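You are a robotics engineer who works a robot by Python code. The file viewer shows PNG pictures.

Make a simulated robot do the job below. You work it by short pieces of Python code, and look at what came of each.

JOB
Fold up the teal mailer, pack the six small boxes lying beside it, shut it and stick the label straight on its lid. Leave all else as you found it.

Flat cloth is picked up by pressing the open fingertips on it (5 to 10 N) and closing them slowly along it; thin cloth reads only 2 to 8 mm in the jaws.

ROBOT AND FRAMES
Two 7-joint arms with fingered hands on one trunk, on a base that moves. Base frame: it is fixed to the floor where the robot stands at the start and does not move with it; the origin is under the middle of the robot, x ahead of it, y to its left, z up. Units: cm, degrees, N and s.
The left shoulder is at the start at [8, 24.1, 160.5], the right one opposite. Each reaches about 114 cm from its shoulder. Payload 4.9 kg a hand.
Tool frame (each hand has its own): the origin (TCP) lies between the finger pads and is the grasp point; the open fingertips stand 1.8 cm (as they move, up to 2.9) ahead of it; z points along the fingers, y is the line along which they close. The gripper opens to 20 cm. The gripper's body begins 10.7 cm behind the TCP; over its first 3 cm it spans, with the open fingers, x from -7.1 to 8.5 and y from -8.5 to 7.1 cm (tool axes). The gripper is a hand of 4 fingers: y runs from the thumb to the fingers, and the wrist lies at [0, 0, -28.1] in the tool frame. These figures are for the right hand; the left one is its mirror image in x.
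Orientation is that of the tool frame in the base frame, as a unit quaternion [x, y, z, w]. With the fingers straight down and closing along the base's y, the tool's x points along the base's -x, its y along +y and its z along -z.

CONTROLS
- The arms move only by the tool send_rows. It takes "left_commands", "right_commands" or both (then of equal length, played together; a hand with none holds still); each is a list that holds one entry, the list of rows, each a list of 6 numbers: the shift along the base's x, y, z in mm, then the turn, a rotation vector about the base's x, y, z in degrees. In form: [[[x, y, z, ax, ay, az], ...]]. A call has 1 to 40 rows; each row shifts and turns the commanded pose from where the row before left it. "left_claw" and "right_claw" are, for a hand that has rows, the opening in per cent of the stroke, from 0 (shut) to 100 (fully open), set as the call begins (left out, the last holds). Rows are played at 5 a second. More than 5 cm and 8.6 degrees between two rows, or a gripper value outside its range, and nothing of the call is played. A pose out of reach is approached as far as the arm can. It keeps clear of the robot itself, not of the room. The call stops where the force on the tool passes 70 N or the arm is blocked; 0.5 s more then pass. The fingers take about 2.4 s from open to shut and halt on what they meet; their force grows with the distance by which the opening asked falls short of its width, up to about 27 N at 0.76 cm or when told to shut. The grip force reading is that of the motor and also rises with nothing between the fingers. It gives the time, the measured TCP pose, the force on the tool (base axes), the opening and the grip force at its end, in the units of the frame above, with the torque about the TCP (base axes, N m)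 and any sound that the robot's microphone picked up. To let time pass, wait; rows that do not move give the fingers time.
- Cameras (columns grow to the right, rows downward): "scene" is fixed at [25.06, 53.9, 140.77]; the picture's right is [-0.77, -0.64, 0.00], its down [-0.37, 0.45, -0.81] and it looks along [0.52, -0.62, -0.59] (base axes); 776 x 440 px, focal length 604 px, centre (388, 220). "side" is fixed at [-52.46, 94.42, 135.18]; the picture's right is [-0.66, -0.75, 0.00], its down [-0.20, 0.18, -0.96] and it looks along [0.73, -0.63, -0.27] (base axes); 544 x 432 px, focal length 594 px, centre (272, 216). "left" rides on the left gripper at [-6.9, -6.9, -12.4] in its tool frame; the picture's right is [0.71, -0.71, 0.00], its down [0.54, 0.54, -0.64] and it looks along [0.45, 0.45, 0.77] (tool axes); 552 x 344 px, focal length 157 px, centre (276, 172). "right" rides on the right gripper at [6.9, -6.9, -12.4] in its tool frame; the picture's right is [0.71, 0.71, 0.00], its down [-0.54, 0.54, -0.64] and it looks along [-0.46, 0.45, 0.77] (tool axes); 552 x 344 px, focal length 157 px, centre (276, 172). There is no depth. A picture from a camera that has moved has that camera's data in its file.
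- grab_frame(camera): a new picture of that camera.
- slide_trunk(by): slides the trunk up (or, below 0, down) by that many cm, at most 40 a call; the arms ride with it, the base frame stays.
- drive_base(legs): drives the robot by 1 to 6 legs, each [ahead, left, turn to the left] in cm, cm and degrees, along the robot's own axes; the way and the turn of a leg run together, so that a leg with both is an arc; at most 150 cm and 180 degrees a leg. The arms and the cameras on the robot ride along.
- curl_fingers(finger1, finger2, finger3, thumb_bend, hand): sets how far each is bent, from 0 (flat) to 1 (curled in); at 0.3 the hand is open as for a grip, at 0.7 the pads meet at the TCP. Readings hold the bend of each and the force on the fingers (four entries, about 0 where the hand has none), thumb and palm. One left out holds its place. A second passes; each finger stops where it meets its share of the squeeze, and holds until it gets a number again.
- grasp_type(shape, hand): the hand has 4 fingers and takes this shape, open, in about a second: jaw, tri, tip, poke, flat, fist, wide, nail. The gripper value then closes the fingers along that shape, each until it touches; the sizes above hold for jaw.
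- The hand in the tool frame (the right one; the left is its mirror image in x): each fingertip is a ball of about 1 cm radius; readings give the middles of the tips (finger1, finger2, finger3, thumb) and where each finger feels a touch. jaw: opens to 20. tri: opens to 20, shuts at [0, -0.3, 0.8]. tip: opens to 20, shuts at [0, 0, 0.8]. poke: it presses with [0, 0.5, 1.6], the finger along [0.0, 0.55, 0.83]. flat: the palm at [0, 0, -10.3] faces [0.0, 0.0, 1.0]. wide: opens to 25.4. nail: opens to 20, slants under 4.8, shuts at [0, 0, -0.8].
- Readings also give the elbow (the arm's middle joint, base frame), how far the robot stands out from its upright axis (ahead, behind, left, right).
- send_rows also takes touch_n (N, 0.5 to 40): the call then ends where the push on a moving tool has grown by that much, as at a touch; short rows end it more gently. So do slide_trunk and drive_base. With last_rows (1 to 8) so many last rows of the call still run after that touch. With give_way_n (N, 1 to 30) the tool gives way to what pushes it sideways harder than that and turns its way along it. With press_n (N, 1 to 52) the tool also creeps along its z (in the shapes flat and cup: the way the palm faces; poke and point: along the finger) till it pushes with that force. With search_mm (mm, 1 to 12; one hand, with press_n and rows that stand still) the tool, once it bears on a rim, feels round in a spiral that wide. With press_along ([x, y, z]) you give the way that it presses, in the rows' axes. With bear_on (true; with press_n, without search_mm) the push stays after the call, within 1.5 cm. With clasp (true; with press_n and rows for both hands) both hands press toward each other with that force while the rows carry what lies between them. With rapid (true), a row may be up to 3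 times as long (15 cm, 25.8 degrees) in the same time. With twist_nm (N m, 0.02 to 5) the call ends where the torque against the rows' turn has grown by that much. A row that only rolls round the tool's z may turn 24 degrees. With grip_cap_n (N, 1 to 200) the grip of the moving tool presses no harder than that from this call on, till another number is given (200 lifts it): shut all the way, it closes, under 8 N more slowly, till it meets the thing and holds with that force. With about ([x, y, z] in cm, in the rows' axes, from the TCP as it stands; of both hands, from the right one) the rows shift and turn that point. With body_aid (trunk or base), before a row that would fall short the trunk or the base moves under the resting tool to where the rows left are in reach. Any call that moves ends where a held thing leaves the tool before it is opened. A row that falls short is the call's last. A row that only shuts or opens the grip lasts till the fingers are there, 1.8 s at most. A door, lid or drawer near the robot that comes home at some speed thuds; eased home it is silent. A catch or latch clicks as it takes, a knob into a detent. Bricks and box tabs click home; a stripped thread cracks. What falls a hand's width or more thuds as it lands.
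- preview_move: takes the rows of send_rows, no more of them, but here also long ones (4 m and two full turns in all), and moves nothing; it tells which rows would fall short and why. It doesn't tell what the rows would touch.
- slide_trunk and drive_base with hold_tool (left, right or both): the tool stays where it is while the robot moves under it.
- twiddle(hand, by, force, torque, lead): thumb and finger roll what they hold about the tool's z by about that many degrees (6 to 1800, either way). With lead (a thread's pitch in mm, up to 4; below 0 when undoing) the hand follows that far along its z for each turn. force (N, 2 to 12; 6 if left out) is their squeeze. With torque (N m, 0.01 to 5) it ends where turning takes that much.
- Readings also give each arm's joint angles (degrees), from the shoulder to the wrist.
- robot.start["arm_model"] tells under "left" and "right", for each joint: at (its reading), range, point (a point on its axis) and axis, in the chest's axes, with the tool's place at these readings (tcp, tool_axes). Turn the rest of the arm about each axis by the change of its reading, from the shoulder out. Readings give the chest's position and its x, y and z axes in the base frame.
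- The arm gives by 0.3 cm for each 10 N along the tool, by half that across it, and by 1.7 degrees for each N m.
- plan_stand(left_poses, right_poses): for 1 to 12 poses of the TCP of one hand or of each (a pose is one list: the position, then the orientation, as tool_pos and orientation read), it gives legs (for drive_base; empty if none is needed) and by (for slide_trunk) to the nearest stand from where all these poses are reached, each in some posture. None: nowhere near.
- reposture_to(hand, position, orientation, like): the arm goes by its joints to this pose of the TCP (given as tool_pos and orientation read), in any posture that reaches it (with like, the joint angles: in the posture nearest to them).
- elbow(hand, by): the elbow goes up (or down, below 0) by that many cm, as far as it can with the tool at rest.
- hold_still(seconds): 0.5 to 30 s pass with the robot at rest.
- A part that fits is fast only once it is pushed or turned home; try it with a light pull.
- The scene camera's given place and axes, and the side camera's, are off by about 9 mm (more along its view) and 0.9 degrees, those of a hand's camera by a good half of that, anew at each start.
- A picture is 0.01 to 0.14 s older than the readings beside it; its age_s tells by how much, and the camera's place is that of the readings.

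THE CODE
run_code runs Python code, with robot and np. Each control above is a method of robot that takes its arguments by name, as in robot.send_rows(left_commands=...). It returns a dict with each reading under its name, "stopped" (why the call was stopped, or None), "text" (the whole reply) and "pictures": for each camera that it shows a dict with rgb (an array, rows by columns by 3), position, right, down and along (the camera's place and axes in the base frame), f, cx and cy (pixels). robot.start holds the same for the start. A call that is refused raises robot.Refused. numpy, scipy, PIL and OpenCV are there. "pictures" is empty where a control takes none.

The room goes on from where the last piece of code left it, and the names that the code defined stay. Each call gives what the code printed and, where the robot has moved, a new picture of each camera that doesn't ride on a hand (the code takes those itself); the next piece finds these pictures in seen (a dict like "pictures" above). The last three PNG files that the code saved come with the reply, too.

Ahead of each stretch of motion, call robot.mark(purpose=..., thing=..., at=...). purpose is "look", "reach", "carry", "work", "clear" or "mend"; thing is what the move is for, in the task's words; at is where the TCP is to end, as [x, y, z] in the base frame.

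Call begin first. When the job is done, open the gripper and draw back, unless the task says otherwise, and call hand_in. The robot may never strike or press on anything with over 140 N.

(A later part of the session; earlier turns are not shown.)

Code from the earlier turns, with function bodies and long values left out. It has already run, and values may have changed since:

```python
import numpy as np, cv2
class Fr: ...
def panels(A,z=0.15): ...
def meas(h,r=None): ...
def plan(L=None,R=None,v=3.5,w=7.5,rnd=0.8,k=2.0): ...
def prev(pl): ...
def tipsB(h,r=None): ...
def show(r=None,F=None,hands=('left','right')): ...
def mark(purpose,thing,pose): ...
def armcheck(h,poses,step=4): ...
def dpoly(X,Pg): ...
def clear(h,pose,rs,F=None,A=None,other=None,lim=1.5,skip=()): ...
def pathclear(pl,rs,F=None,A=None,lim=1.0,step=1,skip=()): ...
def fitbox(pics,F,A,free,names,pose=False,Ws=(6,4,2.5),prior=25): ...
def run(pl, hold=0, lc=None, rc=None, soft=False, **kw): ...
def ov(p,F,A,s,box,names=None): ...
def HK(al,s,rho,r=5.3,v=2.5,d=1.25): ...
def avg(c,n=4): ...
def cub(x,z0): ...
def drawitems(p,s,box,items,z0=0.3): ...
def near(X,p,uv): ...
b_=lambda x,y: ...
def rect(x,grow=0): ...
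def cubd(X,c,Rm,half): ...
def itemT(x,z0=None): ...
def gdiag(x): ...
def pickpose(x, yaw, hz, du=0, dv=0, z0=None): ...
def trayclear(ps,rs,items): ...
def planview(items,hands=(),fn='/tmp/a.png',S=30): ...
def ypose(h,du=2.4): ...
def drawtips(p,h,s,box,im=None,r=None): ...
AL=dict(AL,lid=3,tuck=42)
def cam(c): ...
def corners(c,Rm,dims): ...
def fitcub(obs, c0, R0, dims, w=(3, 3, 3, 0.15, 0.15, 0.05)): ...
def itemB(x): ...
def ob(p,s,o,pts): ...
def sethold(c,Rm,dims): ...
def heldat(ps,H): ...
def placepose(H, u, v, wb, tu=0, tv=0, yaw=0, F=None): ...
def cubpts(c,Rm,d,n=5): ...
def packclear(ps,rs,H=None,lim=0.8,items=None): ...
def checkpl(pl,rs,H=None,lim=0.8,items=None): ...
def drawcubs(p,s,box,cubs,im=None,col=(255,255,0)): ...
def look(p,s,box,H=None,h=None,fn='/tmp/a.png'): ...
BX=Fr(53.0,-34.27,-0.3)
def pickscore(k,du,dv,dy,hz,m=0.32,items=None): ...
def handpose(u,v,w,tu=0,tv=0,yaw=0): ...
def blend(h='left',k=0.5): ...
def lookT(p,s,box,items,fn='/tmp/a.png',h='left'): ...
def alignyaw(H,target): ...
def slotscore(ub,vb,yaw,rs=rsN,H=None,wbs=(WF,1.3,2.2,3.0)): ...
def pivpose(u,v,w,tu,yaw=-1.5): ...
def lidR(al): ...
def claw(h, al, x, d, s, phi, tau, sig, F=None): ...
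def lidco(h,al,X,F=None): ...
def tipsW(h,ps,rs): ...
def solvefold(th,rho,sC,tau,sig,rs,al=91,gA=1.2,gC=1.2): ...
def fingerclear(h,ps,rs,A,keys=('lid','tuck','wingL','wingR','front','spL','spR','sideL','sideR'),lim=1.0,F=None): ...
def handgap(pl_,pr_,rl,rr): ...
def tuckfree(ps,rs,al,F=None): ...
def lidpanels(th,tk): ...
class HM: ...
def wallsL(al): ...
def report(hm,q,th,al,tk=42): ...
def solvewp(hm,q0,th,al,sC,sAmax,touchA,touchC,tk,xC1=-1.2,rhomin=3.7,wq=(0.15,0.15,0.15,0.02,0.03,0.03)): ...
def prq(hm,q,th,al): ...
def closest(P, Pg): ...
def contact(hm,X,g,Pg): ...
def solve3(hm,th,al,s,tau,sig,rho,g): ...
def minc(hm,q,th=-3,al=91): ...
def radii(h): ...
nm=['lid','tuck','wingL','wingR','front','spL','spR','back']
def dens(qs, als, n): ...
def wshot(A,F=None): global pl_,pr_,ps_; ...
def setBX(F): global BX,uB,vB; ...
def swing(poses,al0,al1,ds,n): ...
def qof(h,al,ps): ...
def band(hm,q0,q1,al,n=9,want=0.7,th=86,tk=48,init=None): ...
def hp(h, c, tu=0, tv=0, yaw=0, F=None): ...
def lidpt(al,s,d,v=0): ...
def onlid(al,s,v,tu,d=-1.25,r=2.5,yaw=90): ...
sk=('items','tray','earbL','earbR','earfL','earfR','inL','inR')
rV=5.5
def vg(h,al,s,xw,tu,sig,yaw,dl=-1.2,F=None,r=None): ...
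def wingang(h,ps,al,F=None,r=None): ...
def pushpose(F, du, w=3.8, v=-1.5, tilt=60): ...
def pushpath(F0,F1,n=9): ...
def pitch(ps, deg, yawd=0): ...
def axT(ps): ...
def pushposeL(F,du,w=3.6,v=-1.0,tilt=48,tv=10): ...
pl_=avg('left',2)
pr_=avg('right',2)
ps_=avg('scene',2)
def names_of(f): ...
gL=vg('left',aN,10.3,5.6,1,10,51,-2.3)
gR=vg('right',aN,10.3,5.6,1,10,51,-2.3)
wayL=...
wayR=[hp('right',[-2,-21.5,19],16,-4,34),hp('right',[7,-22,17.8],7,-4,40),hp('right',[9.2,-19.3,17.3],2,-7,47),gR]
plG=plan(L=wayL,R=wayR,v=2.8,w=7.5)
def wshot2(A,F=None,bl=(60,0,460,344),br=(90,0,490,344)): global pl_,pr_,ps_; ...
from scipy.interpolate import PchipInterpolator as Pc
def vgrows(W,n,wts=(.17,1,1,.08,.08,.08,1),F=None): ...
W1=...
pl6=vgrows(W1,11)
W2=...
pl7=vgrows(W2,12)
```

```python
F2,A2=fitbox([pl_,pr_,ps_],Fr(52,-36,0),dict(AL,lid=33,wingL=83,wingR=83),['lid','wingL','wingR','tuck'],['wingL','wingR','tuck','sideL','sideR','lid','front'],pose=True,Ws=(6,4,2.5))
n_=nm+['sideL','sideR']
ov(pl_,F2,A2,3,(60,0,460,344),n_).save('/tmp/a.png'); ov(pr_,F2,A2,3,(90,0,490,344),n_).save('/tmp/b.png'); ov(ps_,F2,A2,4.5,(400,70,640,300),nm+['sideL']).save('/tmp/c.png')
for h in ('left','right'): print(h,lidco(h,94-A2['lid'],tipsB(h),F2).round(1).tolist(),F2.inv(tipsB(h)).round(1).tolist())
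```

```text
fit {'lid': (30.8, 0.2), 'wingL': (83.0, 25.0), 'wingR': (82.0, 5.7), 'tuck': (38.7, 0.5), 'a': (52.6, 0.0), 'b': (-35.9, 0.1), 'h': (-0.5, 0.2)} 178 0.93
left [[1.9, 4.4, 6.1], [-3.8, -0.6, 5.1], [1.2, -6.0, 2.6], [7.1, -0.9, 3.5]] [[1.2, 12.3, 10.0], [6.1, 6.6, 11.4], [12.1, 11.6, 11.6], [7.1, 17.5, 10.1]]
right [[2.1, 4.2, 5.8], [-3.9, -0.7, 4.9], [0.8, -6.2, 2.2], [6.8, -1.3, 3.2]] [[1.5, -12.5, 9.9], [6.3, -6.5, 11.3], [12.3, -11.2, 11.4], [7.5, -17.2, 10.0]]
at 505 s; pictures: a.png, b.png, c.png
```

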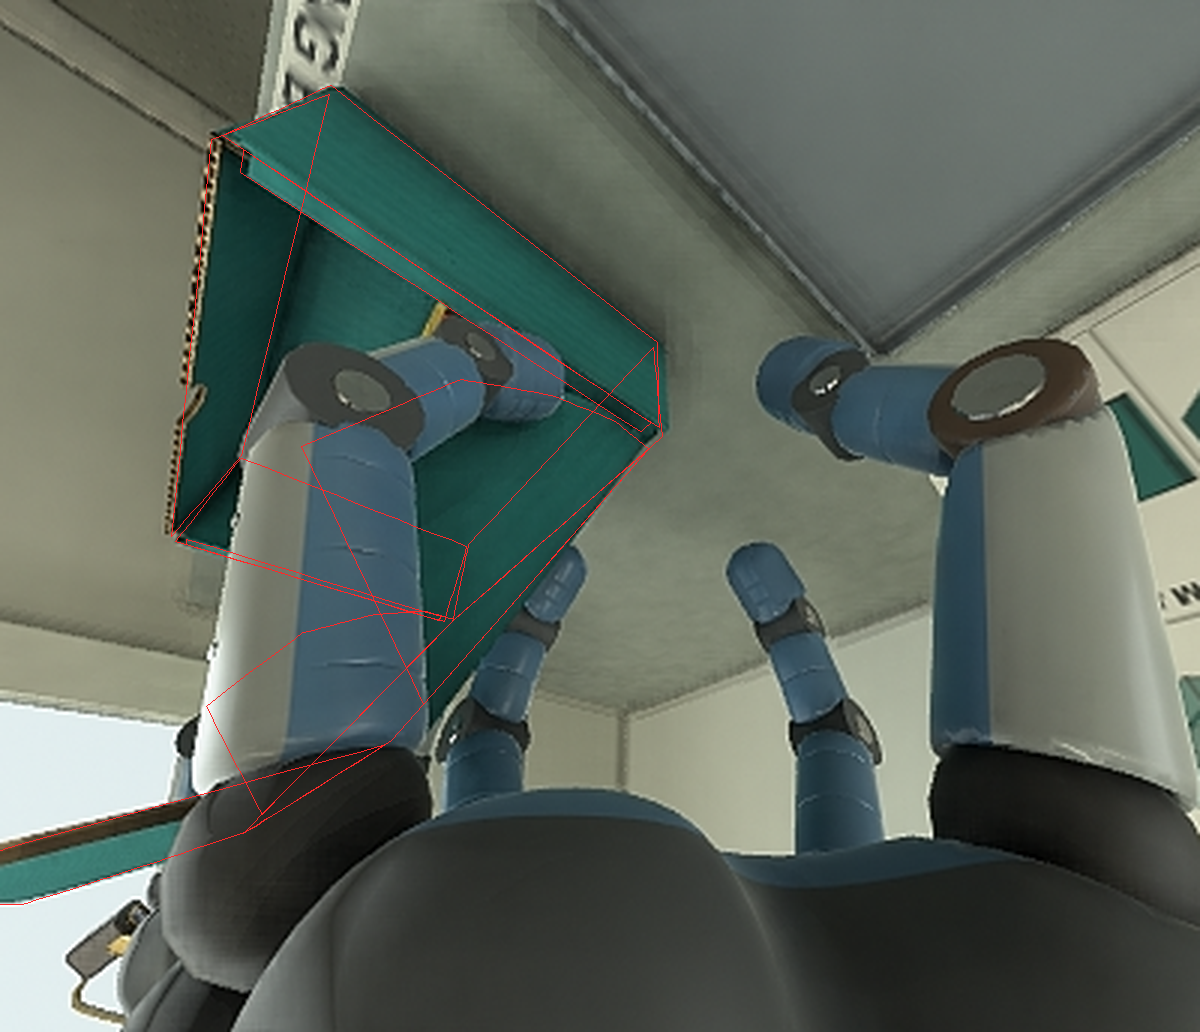

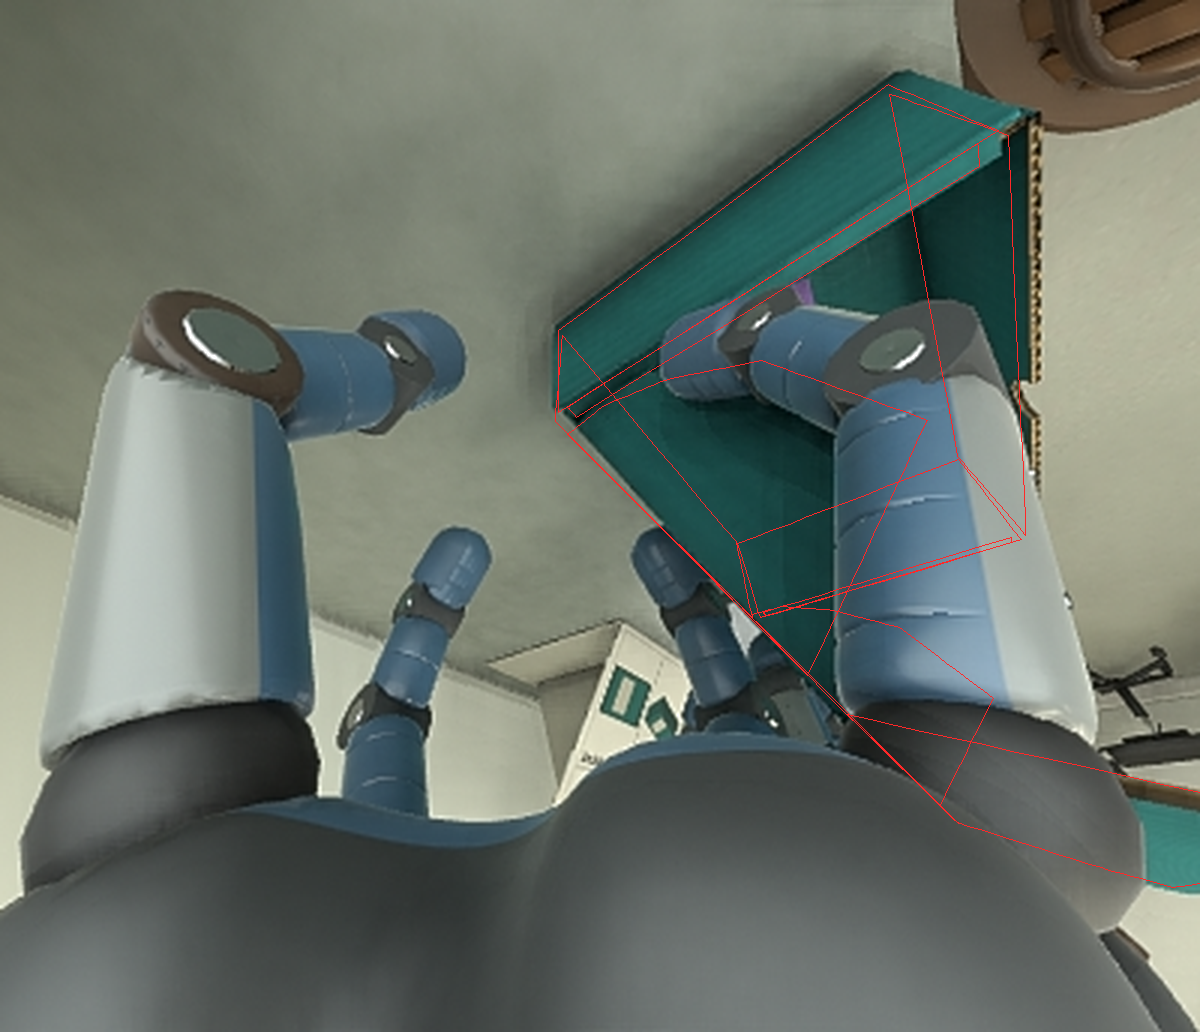

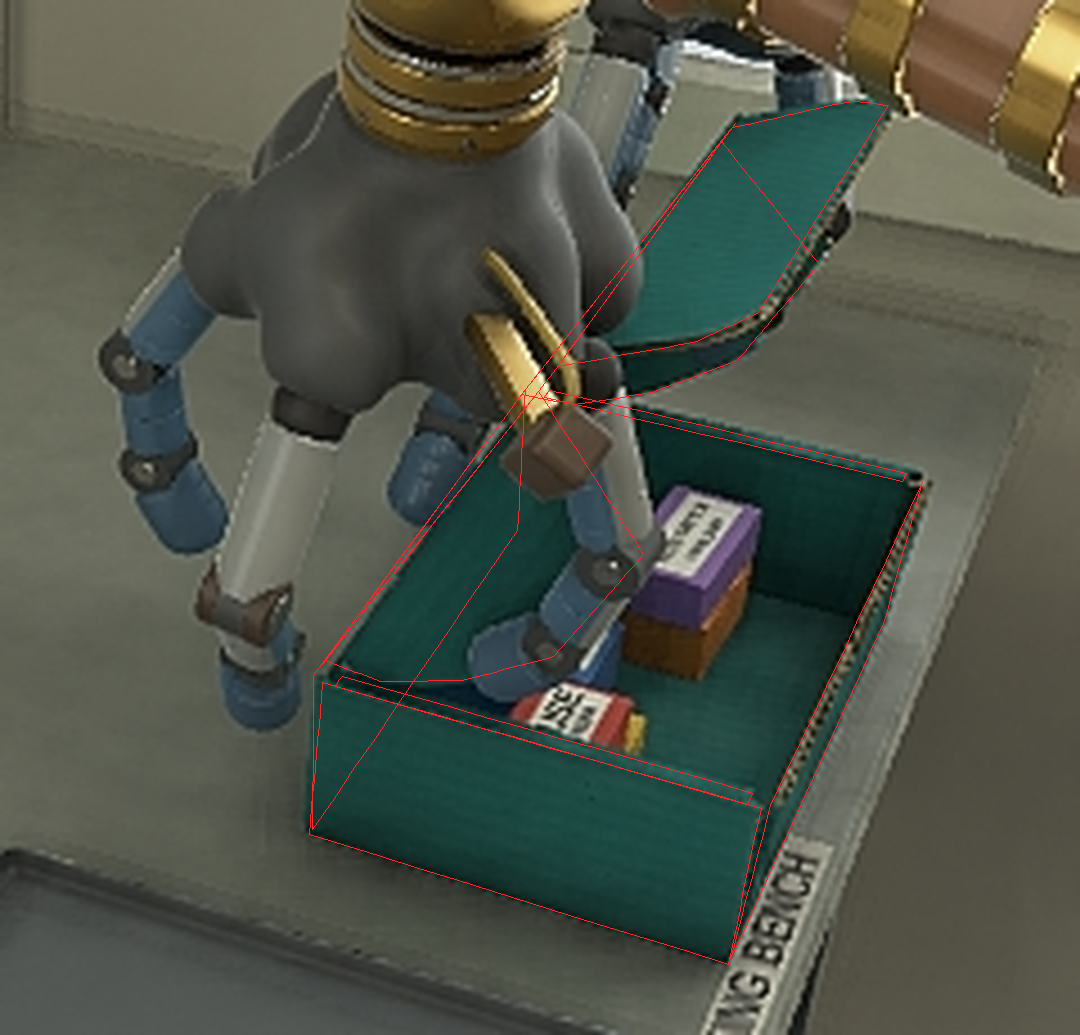

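```python
F2,A2=fitbox([pl_,pr_,ps_],Fr(52.35,-35.9,-0.3),dict(AL,lid=30,wingL=83,wingR=83,tuck=42,back=87),['lid','back','tuck'],['wingL','wingR','tuck','sideL','sideR','lid','spL','spR'],pose=True,Ws=(4,2.5))
P_=panels(A2); print(P_['lid'].round(2))
setBX(Fr(52.35,-35.92,-0.3))
def vg2(h,al,sw,xw,tau,sig,phi,gap=0.0,F=None,r=None):
    # hand fixed to the lid's axes; wing finger at (xw, s=sw); lid finger 'gap' off the lid
    r=r or rV; hmv=HMV
    def f(d):
        q=[0,d,0,phi,tau,sig]; X=hmv.L(q); w_=X[hmv.tip['f1']]; q[0]=xw-w_[0]; q[2]=sw-w_[2]; X=hmv.L(q); wing,lid,tuck=lidpanels(96,45)
        m=hmv.g['f2']; lid=lid+[[5,0,0],[5,0,0],[0,0,0],[0,0,0]]
        return q,min((dpoly(X[m],lid)-hmv.rad[m]-0.15).min(),(dpoly(X[m],tuck)-hmv.rad[m]-0.15).min())
    d=-6.
    for _ in range(8):
        q,g=f(d); d+=(g-gap)*0.9
    return np.array(f(d)[0])
HMV=HM([rV]*4)
print(qof('left',62.5,meas('left')).round(1))
for tau,sig,phi in ((12,12,-13),(12,12,-18),(20,12,-13),(5,16,-13)):
  for sw in (11,10,9):
    q=vg2('left',0,sw,0.6,tau,sig,phi); X,o=report(HMV,q,97,45,45); wing,lid,tuck=lidpanels(97,45); c=contact(HMV,X,'f2',lid); cw=contact(HMV,X,'f1',wing)
    print(q.round(1),X[HMV.tip['f1']].round(1),X[HMV.tip['f2']].round(1),c[0],c[1].round(1),c[2].round(2),cw[0],round(cw[3],2),{k:round(float(v),1) for k,v in o.items() if v<1.0 or k=='gap'})
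```

```text
fit {'lid': (23.9, 0.7), 'back': (91.0, 0.6), 'tuck': (42.9, 0.6), 'a': (52.7, 0.1), 'b': (-35.9, 0.0), 'h': (-0.7, 0.2)} 170 0.47
[[  7.28  10.4    6.61]
 [  1.18  10.4   19.71]
 [  1.18 -10.4   19.71]
 [  7.28 -10.4    6.61]]
[  1.5  -1.1   4.2  -2.8 -20.5   8.5]
[ -0.5  -3.1  12.3 -13.   12.   12. ] [ 0.6  2.1 11. ] [-5.8 -1.8 13.2] f2dist [-6.4  0.  14.4] [ 0.    0.94 -0.35] f1tip -0.35 {'wing-f1': -0.3, 'lid-f2': 0.0, 'tuck-f2': 0.0, 'gap': 4.0}
[ -0.5  -3.4  11.3 -13.   12.   12. ] [ 0.6  1.8 10. ] [-5.8 -2.1 12.2] f2dist [-6.6  0.  14.4] [ 0.    1.   -0.02] f1tip -0.38 {'wing-f1': -0.4, 'lid-f1': 0.7, 'lid-f2': 0.0, 'tuck-f2': 0.0, 'gap': 4.0}
[ -0.5  -3.7  10.3 -13.   12.   12. ] [0.6 1.5 9. ] [-5.8 -2.4 11.2] f2mid [-6.9  0.  14.4] [ 0.    0.92 -0.4 ] f1tip -0.42 {'wing-f1': -0.4, 'lid-f1': 0.4, 'lid-f2': 0.0, 'tuck-f2': 0.0, 'gap': 4.0}
[ -1.   -3.7  12.4 -18.   12.   12. ] [ 0.6  1.4 11. ] [-6.1 -1.9 13.1] f2dist [-6.7  0.  14.4] [ 0.    0.96 -0.29] f1tip -0.43 {'wing-f1': -0.4, 'lid-f1': 0.3, 'lid-f2': 0.0, 'tuck-f2': 0.0, 'gap': 3.4}
[ -1.   -4.   11.4 -18.   12.   12. ] [ 0.6  1.1 10. ] [-6.1 -2.2 12.1] f2mid [-7.1  0.  14.4] [ 0.    0.85 -0.52] f1tip -0.47 {'wing-f1': -0.5, 'lid-f1': 0.0, 'lid-f2': 0.0, 'tuck-f2': 0.0, 'gap': 3.4}
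[ -1.   -4.4  10.4 -18.   12.   12. ] [0.6 0.7 9. ] [-6.1 -2.6 11.1] f2mid [-7.2  0.  14.4] [ 0.    0.95 -0.32] f1tip -0.52 {'wing-f1': -0.5, 'lid-f1': -0.3, 'lid-f2': 0.0, 'tuck-f2': 0.0, 'gap': 3.4}
[ -0.4  -3.1  13.  -13.   20.   12. ] [ 0.6  1.9 11. ] [-5.7 -1.8 13.7] f2dist [-6.2  0.  14.4] [ 0.    0.97 -0.24] f1tip -0.38 {'wing-f1': -0.4, 'lid-f1': 0.8, 'lid-f2': 0.0, 'tuck-f2': 0.0, 'gap': 4.0}
[ -0.4  -3.6  12.  -13.   20.   12. ] [ 0.6  1.4 10. ] [-5.7 -2.3 12.7] f2dist [-6.6  0.  14.4] [-0.    0.95 -0.3 ] f1tip -0.44 {'wing-f1': -0.4, 'lid-f1': 0.3, 'lid-f2': 0.0, 'tuck-f2': 0.0, 'gap': 4.0}
[ -0.4  -4.1  11.  -13.   20.   12. ] [0.6 0.9 9. ] [-5.7 -2.7 11.7] f2mid [-6.9  0.  14.4] [ 0.    0.79 -0.62] f1tip -0.49 {'wing-f1': -0.5, 'lid-f1': -0.1, 'lid-f2': 0.0, 'tuck-f2': 0.0, 'gap': 4.0}
[ -0.5  -2.8  11.8 -13.    5.   16. ] [ 0.6  2.5 11. ] [-5.7 -1.5 13.2] f2dist [-6.2  0.  14.4] [ 0.    0.91 -0.41] f1tip -0.3 {'wing-f1': -0.3, 'lid-f2': 0.0, 'tuck-f2': 0.0, 'gap': 5.1}
[ -0.5  -3.1  10.8 -13.    5.   16. ] [ 0.6  2.3 10. ] [-5.7 -1.8 12.2] f2dist [-6.4  0.  14.4] [ 0.    0.99 -0.1 ] f1tip -0.33 {'wing-f1': -0.3, 'lid-f2': 0.0, 'tuck-f2': 0.0, 'gap': 5.1}
[ -0.5  -3.2   9.8 -13.    5.   16. ] [0.6 2.1 9. ] [-5.7 -1.9 11.2] f2mid [-6.4  0.  14.4] [0. 1. 0.] f1tip -0.35 {'wing-f1': -0.3, 'lid-f1': 1.0, 'lid-f2': 0.0, 'tuck-f2': 0.0, 'gap': 5.1}
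at 505 s; pictures: none, as the robot has not moved
```

```python
setBX(Fr(52.55,-35.92,-0.4)); HG=np.array([7.4,0,6.62]); AL.update(back=90,lid=25.5,tuck=43,wingL=82,wingR=82)
def Aof(al,th=None,k=None): 
    A=dict(AL,back=90,lid=90-al)
    if th is not None: A.update(wingL=th,wingR=th)
    if k is not None: A['tuck']=k
    return A
def ov3(A,F=None,bl=(60,0,460,344),br=(90,0,490,344)):
    F=F or BX; n_=nm+['sideL','sideR']
    ov(pl_,F,A,3,bl,n_).save('/tmp/a.png'); ov(pr_,F,A,3,br,n_).save('/tmp/b.png'); ov(ps_,F,A,4.5,(400,70,640,300),nm+['sideL']).save('/tmp/c.png')
ov3(AL)
for tau,sig,phi in ((5,14,0),(5,14,4),(0,14,2),(10,14,4)):
  for sw in (10.8,9.2):
    q=vg2('left',0,sw,0.6,tau,sig,phi); X,o=report(HMV,q,97,42,45); wing,lid,tuck=lidpanels(97,45); c=contact(HMV,X,'f2',lid); cw=contact(HMV,X,'f1',wing)
    print(q.round(1),X[HMV.tip['f1']].round(1),X[HMV.tip['f2']].round(1),c[0],c[1].round(1),c[2].round(2),cw[0],round(cw[3],2),{k:round(float(v),1) for k,v in o.items() if v<1.5 or k=='gap'})
```

```text
[ 0.7 -1.5 11.3  0.   5.  14. ] [ 0.6  4.  10.8] [-4.7 -1.4 12.6] f2dist [-5.3  0.  14.4] [0. 1. 0.] f1tip -0.12 {'wing-f1': -0.1, 'lid-f2': 0.0, 'tuck-f2': 0.0, 'gap': 6.6}
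[ 0.7 -1.6  9.7  0.   5.  14. ] [0.6 3.9 9.2] [-4.7 -1.6 11. ] f2mid [-5.6  0.  14.2] [0. 1. 0.] f1tip -0.13 {'wing-f1': -0.1, 'lid-f2': 0.0, 'tuck-f2': 0.0, 'gap': 6.6}
[ 1.  -1.  11.2  4.   5.  14. ] [ 0.6  4.4 10.8] [-4.3 -1.4 12.5] f2dist [-4.9  0.  14.4] [0. 1. 0.] f1tip -0.06 {'wing-f1': -0.1, 'lid-f2': 0.0, 'tuck-f2': 0.0, 'gap': 7.3}
[ 1.  -1.1  9.6  4.   5.  14. ] [0.6 4.3 9.2] [-4.3 -1.4 10.9] f2mid [-5.2  0.  14.1] [0. 1. 0.] f1tip -0.07 {'wing-f1': -0.1, 'lid-f2': 0.0, 'tuck-f2': 0.0, 'gap': 7.3}
[ 0.8 -1.1 10.8  2.   0.  14. ] [ 0.6  4.4 10.8] [-4.5 -1.3 12.1] f2dist [-4.7  0.  12.7] [0. 1. 0.] f1tip -0.07 {'wing-f1': -0.1, 'lid-f2': 0.0, 'tuck-f2': 0.0, 'gap': 6.8}
[ 0.8 -1.1  9.2  2.   0.  14. ] [0.6 4.4 9.2] [-4.5 -1.3 10.5] f2dist [-4.7  0.  11.1] [0. 1. 0.] f1tip -0.07 {'wing-f1': -0.1, 'lid-f2': 0.0, 'tuck-f2': 0.0, 'gap': 6.8}
[ 1.1 -1.2 11.6  4.  10.  14. ] [ 0.6  4.2 10.8] [-4.2 -1.5 13. ] f2dist [-4.8  0.  14.4] [ 0.    0.96 -0.29] f1tip -0.09 {'wing-f1': -0.1, 'lid-f2': 0.0, 'tuck-f2': 0.0, 'gap': 7.4}
[ 1.1 -1.4 10.   4.  10.  14. ] [0.6 4.  9.2] [-4.2 -1.7 11.4] f2mid [-5.1  0.  14.4] [ 0.    0.99 -0.12] f1tip -0.12 {'wing-f1': -0.1, 'lid-f2': 0.0, 'tuck-f2': 0.0, 'gap': 7.4}
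at 505 s; pictures: a.png, b.png, c.png
```

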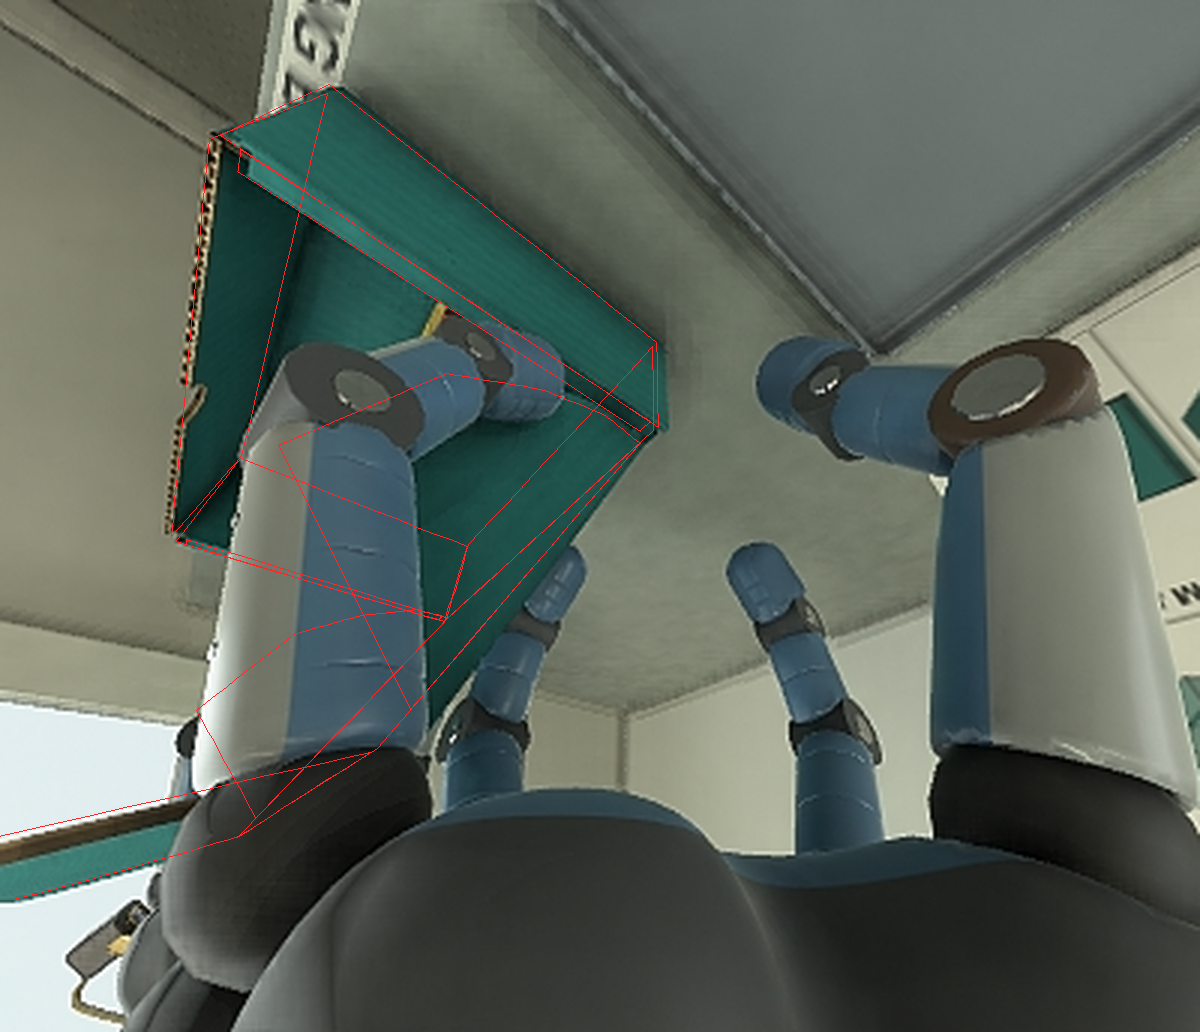

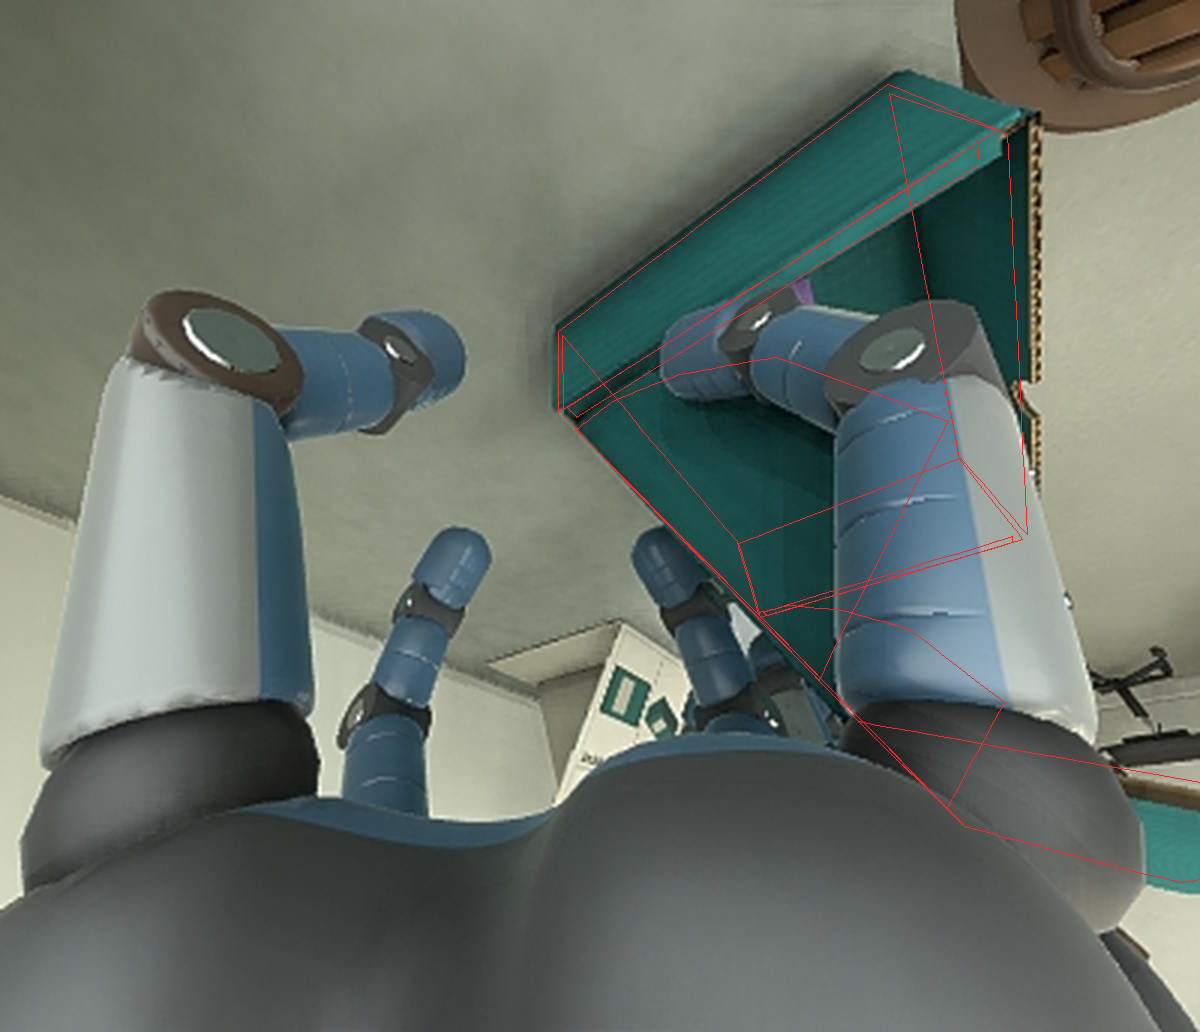

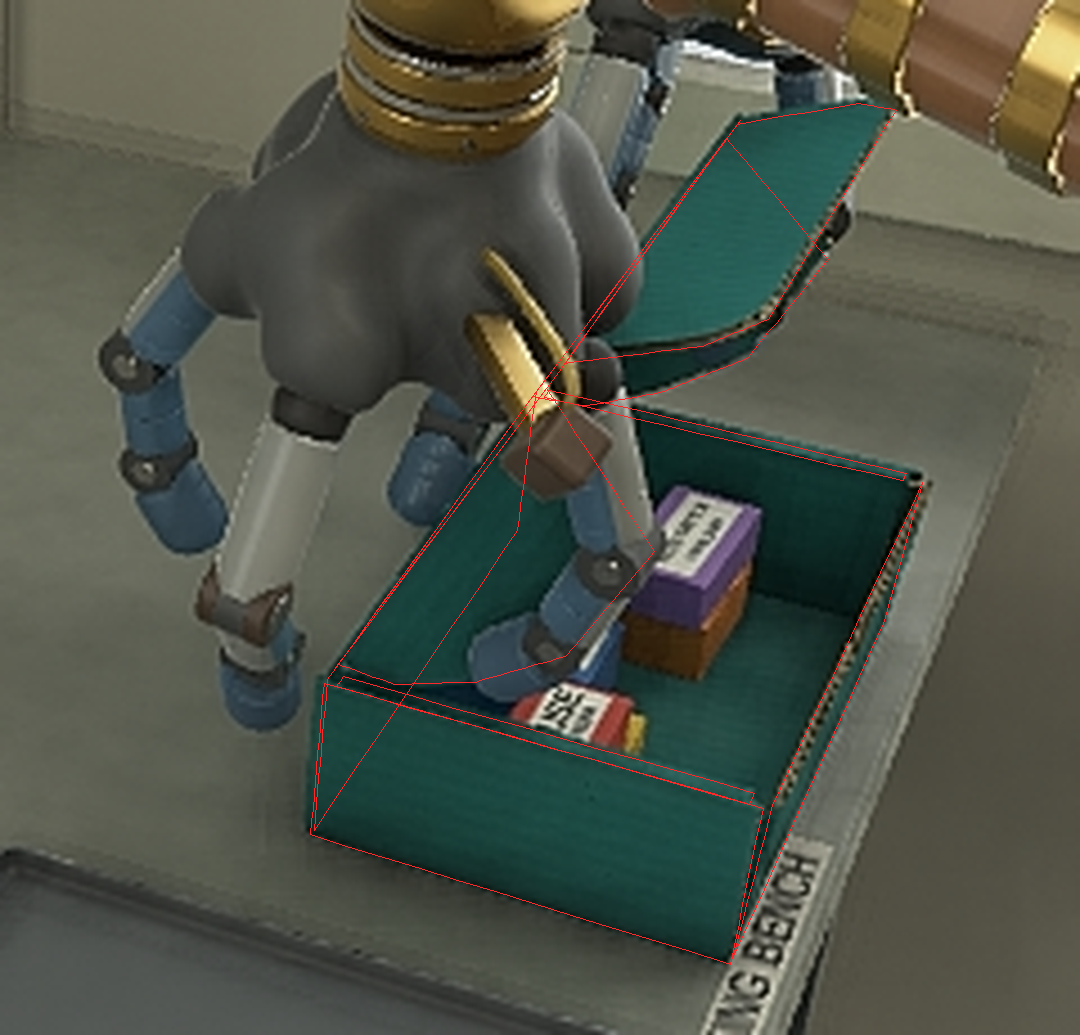

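```python
HG=np.array([7.6,0,6.6])
def Aof(al,th=None,k=None): 
    A=dict(AL,back=88,lid=92-al)
    if th is not None: A.update(wingL=th,wingR=th)
    if k is not None: A['tuck']=k
    return A
AL.update(back=88,lid=28)
q0=(qof('left',64,meas('left'))+qof('right',64,meas('right')))/2; print(q0.round(1))
def qrows(W,n):
    W=np.array(W,float); return dens(W[:,1:],W[:,0],n)
WA=[np.r_[64,q0],(69,2.2,-1.5,6.3,-2,-14,10),(72,2.7,-1.9,9.0,-1,-5,12),(73,2.7,-2.0,11.6,0,5,14)]
plA2=qrows(WA,8)
for ps in [meas('left')]+plA2['left']:
    mn=lambda al:min(v for k,v in fingerclear('left',ps,[rV]*4,Aof(al,80,43),keys=('lid','tuck'),lim=9).items())
    print(BX.inv(tipsW('left',ps,rV))[:2].round(1).tolist(),[mn(a) for a in (64,68,72,76)],wingang('left',ps,70))
WB=[WA[-1],(72,1.6,-1.7,11.5,0,5,14),(71,0.7,-1.45,11.35,0,5,14),(62,0.7,-1.45,10.9,0,5,14),(52,0.7,-1.47,10.35,0,5,14),(43,0.7,-1.5,9.85,0,5,14)]
plB2=qrows(WB,14)
print(prev({h:plA2[h]+plB2[h] for h in plA2}))
armcheck('right',plA2['right']+plB2['right'],step=5)
print(clear('right',plB2['right'][-1],[rV]*4,BX,Aof(43,97,43),other=(plB2['left'][-1],[rV]*4),lim=3,skip=sk))
```

```text
[  1.5  -1.1   4.1  -3.6 -19.1   8.3]
[[1.2, 12.3, 10.1], [6.2, 6.5, 11.5]] [-0.29, -0.64, -1.0, -1.24] (np.float64(81.0), np.str_('f1tip'))
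[[1.3, 12.6, 11.0], [6.3, 6.8, 12.4]] [0.19, -0.22, -0.63, -1.05] (np.float64(76.0), np.str_('f1tip'))
[[1.3, 12.8, 11.9], [6.3, 7.1, 13.4]] [0.67, 0.19, -0.28, -0.76] (np.float64(73.0), np.str_('f1dist'))
[[1.3, 13.0, 12.7], [6.3, 7.3, 14.4]] [1.12, 0.58, 0.04, -0.51] (np.float64(70.0), np.str_('f1dist'))
[[1.3, 13.2, 13.5], [6.3, 7.5, 15.5]] [1.57, 0.97, 0.36, -0.27] (np.float64(67.0), np.str_('f1dist'))
[[1.3, 13.3, 14.2], [6.3, 7.7, 16.5]] [1.97, 1.3, 0.62, -0.16] (np.float64(65.0), np.str_('f1dist'))
[[1.2, 13.2, 14.9], [6.1, 7.7, 17.5]] [2.28, 1.54, 0.77, -0.2] (np.float64(65.0), np.str_('f1dist'))
[[1.1, 13.1, 15.6], [5.9, 7.7, 18.5]] [2.16, 1.74, 0.85, -0.14] (np.float64(65.0), np.str_('f1dist'))
[[1.0, 13.0, 16.2], [5.7, 7.8, 19.5]] [2.0, 1.85, 0.85, -0.13] (np.float64(65.0), np.str_('f1dist'))
preview 22 rows: every row is in reach
left fingertips at the last pose, as now bent (base frame): [[54.9, -13.9, 90.1], [58.1, -18.5, 95.2], [61.4, -12.4, 98.8], [58.0, -7.7, 93.6]]
right fingertips at the last pose, as now bent (base frame): [[59.2, -35.5, 90.0], [60.5, -29.8, 95.2], [65.9, -34.1, 98.6], [64.5, -39.8, 93.5]]
None
r [ 59. -48.  12.] [-18.  13.  23.  89.   4. -96. -98.] 0.0 elbow [ 15. -49.  36.] wrist [ 56. -52.  40.]
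r [ 59. -49.  17.] [-16.   8.  23. 101.  11. -94. -97.] 0.0 elbow [ 11. -51.  35.] wrist [ 52. -55.  44.]
r [ 58. -48.  19.] [-18.   1.  22. 108.  15. -87. -94.] 0.0 elbow [  7. -52.  34.] wrist [ 47. -54.  44.]
r [ 55. -47.  17.] [-17.  -9.  17. 112.  17. -69. -94.] 0.0 elbow [ -1. -54.  34.] wrist [ 40. -54.  40.]
r [ 54. -47.  15.] [ -12.  -19.   11.  111.   21.  -45. -101.] 0.0 elbow [ -9. -55.  35.] wrist [ 33. -54.  33.]
r [ 53. -47.  15.] [  -8.  -20.    8.  110.   24.  -40. -105.] 0.0 elbow [-10. -54.  35.] wrist [ 32. -54.  32.]
{'lid': (-0.1, 'f2mid'), 'tuck': (-0.1, 'f2mid'), 'wingR': (0.0, 'f1tip'), 'sideR': (2.3, 'f1dist'), 'spR': (2.3, 'f1tip')}
at 505 s; pictures: scene, side
```

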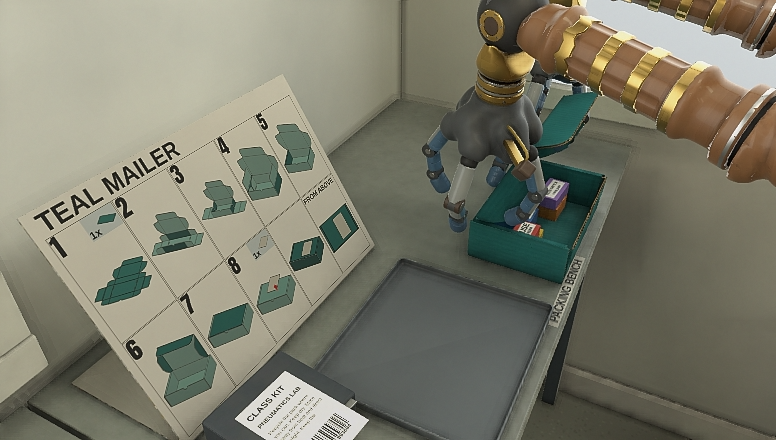

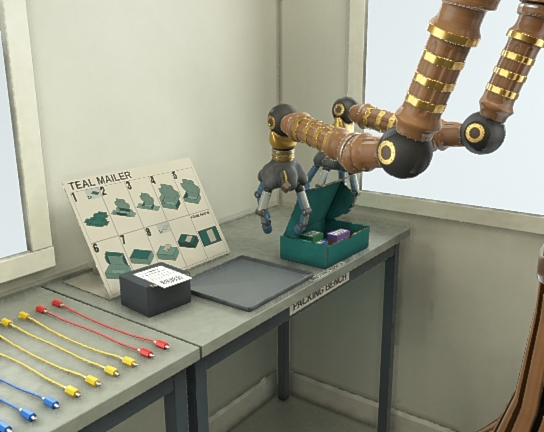

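```python
mark('mend','mailer lid and wings, take a higher hold',plA2['left'][-1])
run(plA2,hold=1); show(F=BX)
pl_=avg('left',3); pr_=avg('right',3); ps_=avg('scene',3)
F2,A2=fitbox([pl_,pr_,ps_],BX,Aof(74,65,43),['lid','wingL','wingR','tuck'],['wingL','wingR','tuck','sideL','sideR','lid','spL','spR'],pose=True,Ws=(6,4,2.5))
ov3(A2,F2)
```

```text
>> ['left_touch: [[-7.03, 0.97, -0.3], -, -, -]', 'right_touch: [[7.19, 0.83, -0.48], -, -, -]']
t 508.0 stopped None | chest [-0.33, -28.56, 158.66] [('left_touch', [[-7.03, 0.97, -0.3], None, None, None]), ('right_touch', [[7.19, 0.83, -0.48], None, None, None])]
  left tcp [ 5.91 13.22 19.1 ] err [ 0.08 -0.07  0.1 ] 0.2 F [ 0.4  0.8 -0.8] M [ 0.    0.02 -0.02] w 8.93 ff [0.8, 0.1, 0.0, 0.0, 0.0, 0.0]
     tips [[1.1, 13.0, 16.3], [5.8, 7.7, 19.7], [11.3, 13.1, 20.5], [6.6, 18.5, 17.1]] q [-5, 5, -10, 104, 9, -85, -76] elbowT [ 9. -5. 35.]
  right tcp [  5.78 -13.22  18.85] err [-0.05  0.07 -0.15] 0.4 F [ 0.8 -0.3  0.6] M [-0.05 -0.01  0.01] w 8.96 ff [0.4, 0.1, 0.1, 0.0, 0.0, 0.0]
     tips [[0.9, -13.0, 16.2], [5.6, -7.8, 19.3], [11.2, -13.0, 20.1], [6.5, -18.4, 16.9]] q [-25, 3, 31, 107, 14, -90, -96] elbowT [  8. -51.  34.]
fit {'lid': (17.7, 0.3), 'wingL': (70.7, 2.6), 'wingR': (84.6, 1.9), 'tuck': (40.1, 1.7), 'a': (52.2, 0.0), 'b': (-35.8, 0.0), 'h': (-1.6, 0.2)} 144 0.77
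at 508 s; pictures: scene, side, a.png, b.png, c.png
```

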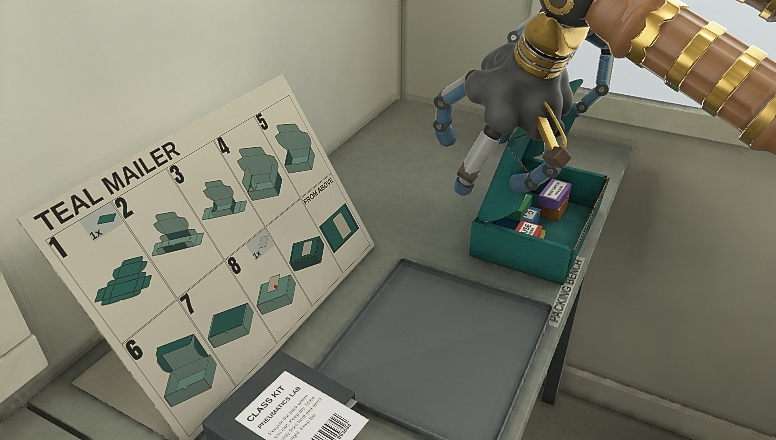

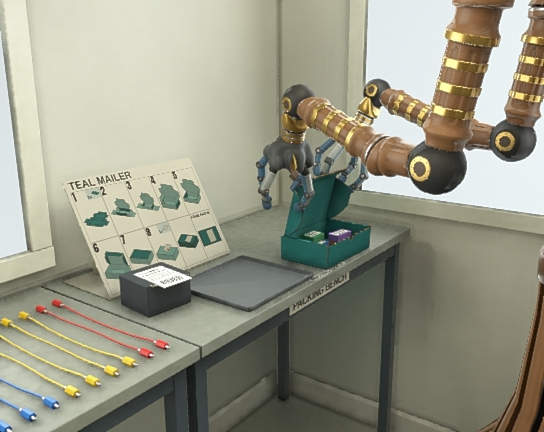

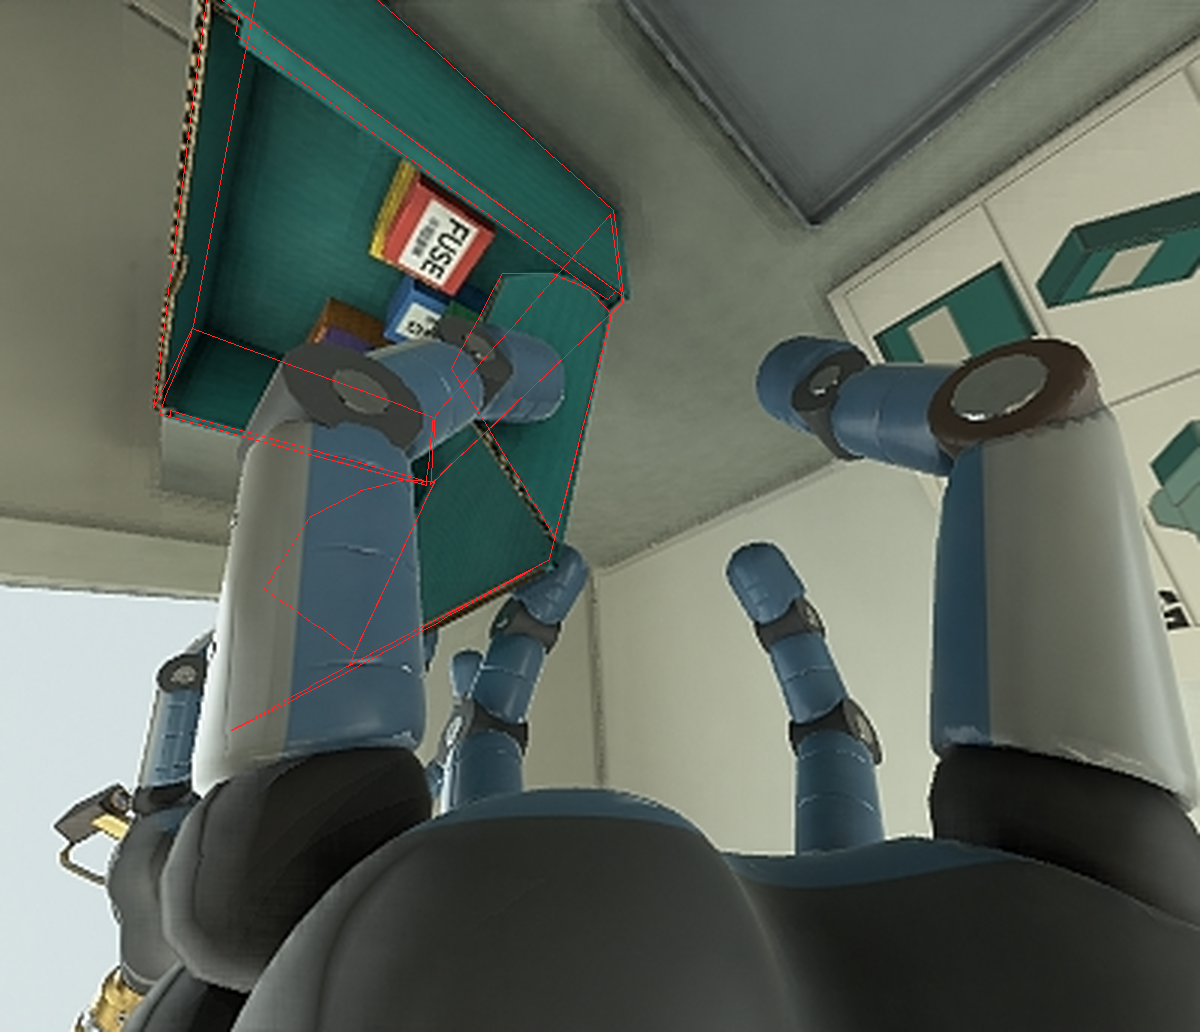

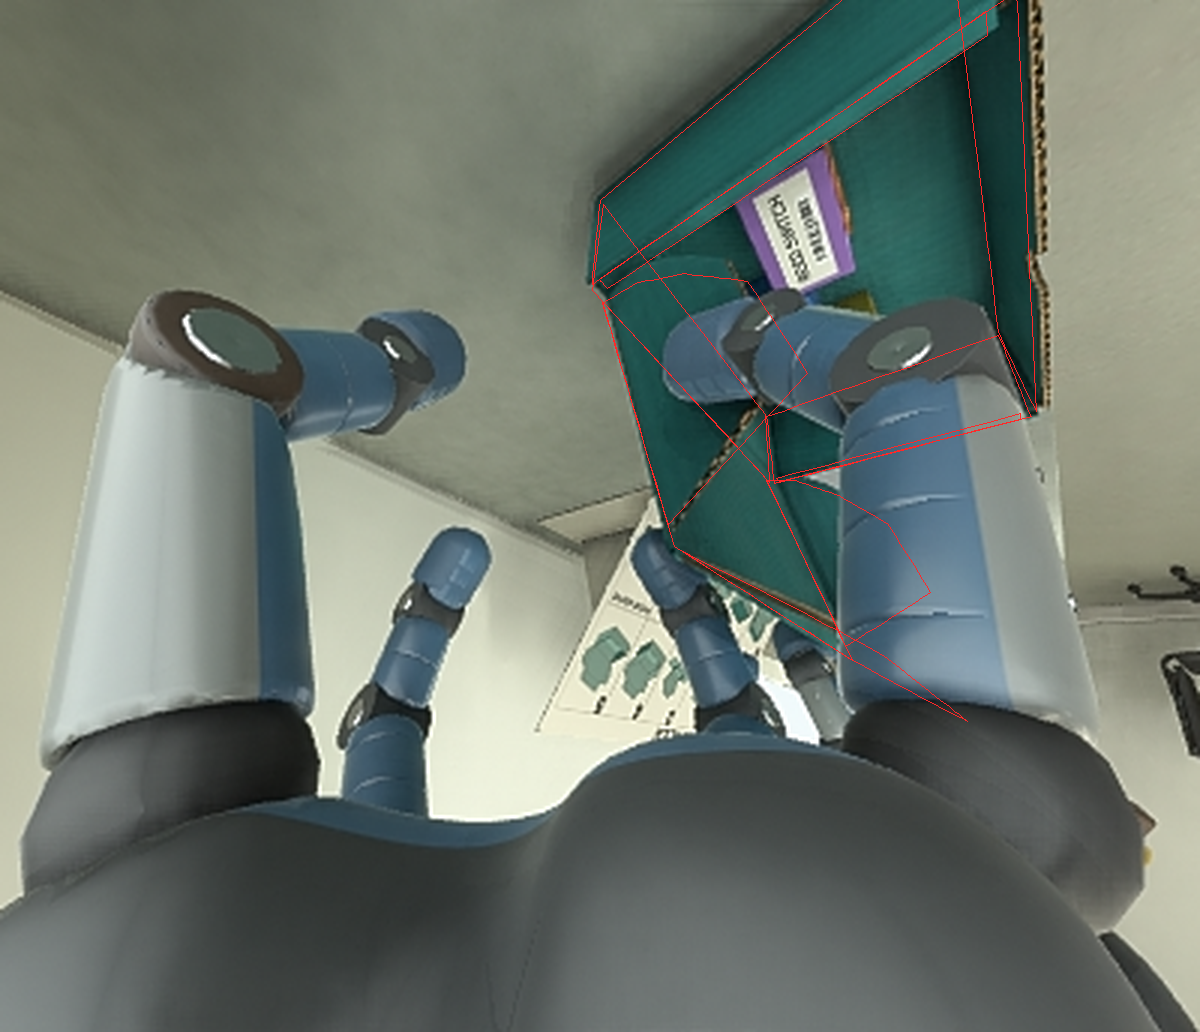

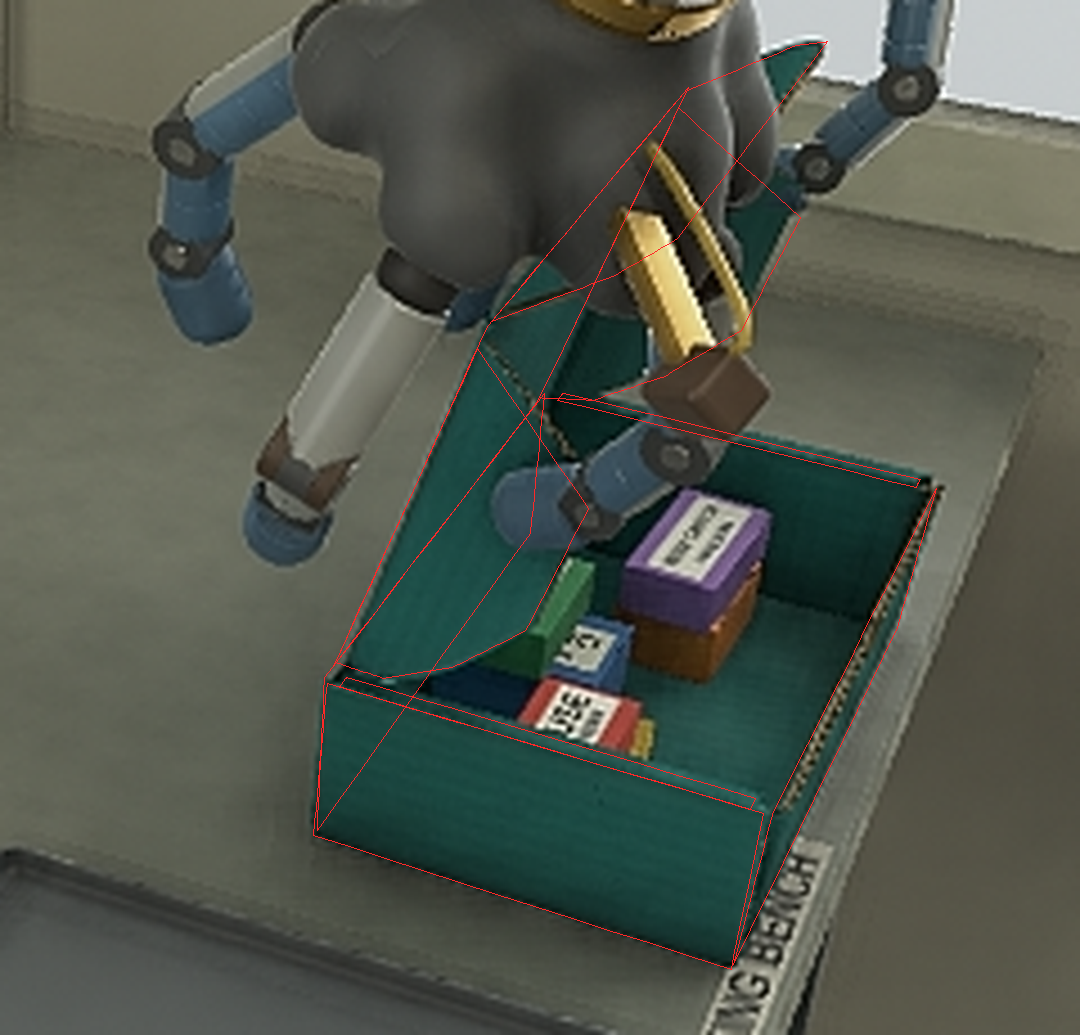

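```python
setBX(Fr(52.22,-35.85,-1.4))
qs_=(qof('left',74,meas('left'))+qof('right',74,meas('right')))/2; print(qs_.round(2))
WB=[np.r_[74,qs_],(74,1.7,-1.9,11.55,0,5,14),(73.5,0.7,-1.55,11.4,0,5,14),(66,0.65,-1.45,11.0,0,5,14),(57,0.65,-1.47,10.5,0,5,14)]
plB2=qrows(WB,10)
mark('work','fold in the side wings and lower the mailer lid',plB2['left'][-1])
run(plB2,hold=2); show(F=BX)
pl_=avg('left',3); pr_=avg('right',3); ps_=avg('scene',3)
ov3(Aof(57,97,42))
```

```text
[ 2.63 -2.12 11.52 -0.14  5.89 13.97]
  >> ['left_mean force: [-0.89, 2.13, 0.66]', 'left_touch: [[-5.42, 0.84, 1.24], -, -, -]', 'right_mean force: [0.06, -1.52, 1.21]', 'right_touch: [[5.41, 0.72, 1.27], [1.05, 7.4, -1.84], -, -]']
t 510.7 stopped None | chest [-0.57, -28.63, 158.73] [('left_touch', [[-5.42, 0.84, 1.24], None, None, None]), ('right_touch', [[5.41, 0.72, 1.27], [1.05, 7.4, -1.84], None, None])]
  left tcp [ 2.58 11.14 17.  ] err [-0.05 -0.1   0.18] 0.4 F [-0.8  1.1  1.6] M [ 0.08  0.06 -0.05] w 8.94 ff [1.5, 0.0, 0.1, 0.1, 0.0, 0.1]
     tips [[-1.3, 10.9, 13.0], [2.3, 5.6, 17.5], [7.4, 11.0, 19.8], [3.9, 16.4, 15.3]] q [-7, -7, -12, 110, 2, -62, -78] elbowT [-1. -4. 34.]
  right tcp [  2.67 -11.06  16.78] err [ 0.03  0.18 -0.04] 0.6 F [-0.7 -1.4  0.7] M [-0.04  0.09  0.04] w 8.9 ff [1.7, 0.8, 0.0, 0.0, 0.0, 0.0]
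     tips [[-1.2, -10.7, 12.7], [2.4, -5.5, 17.2], [7.5, -10.9, 19.5], [3.9, -16.2, 15.1]] q [-28, -13, 26, 113, 17, -63, -90] elbowT [ -3. -57.  34.]
at 511 s; pictures: scene, side, a.png, b.png, c.png
```

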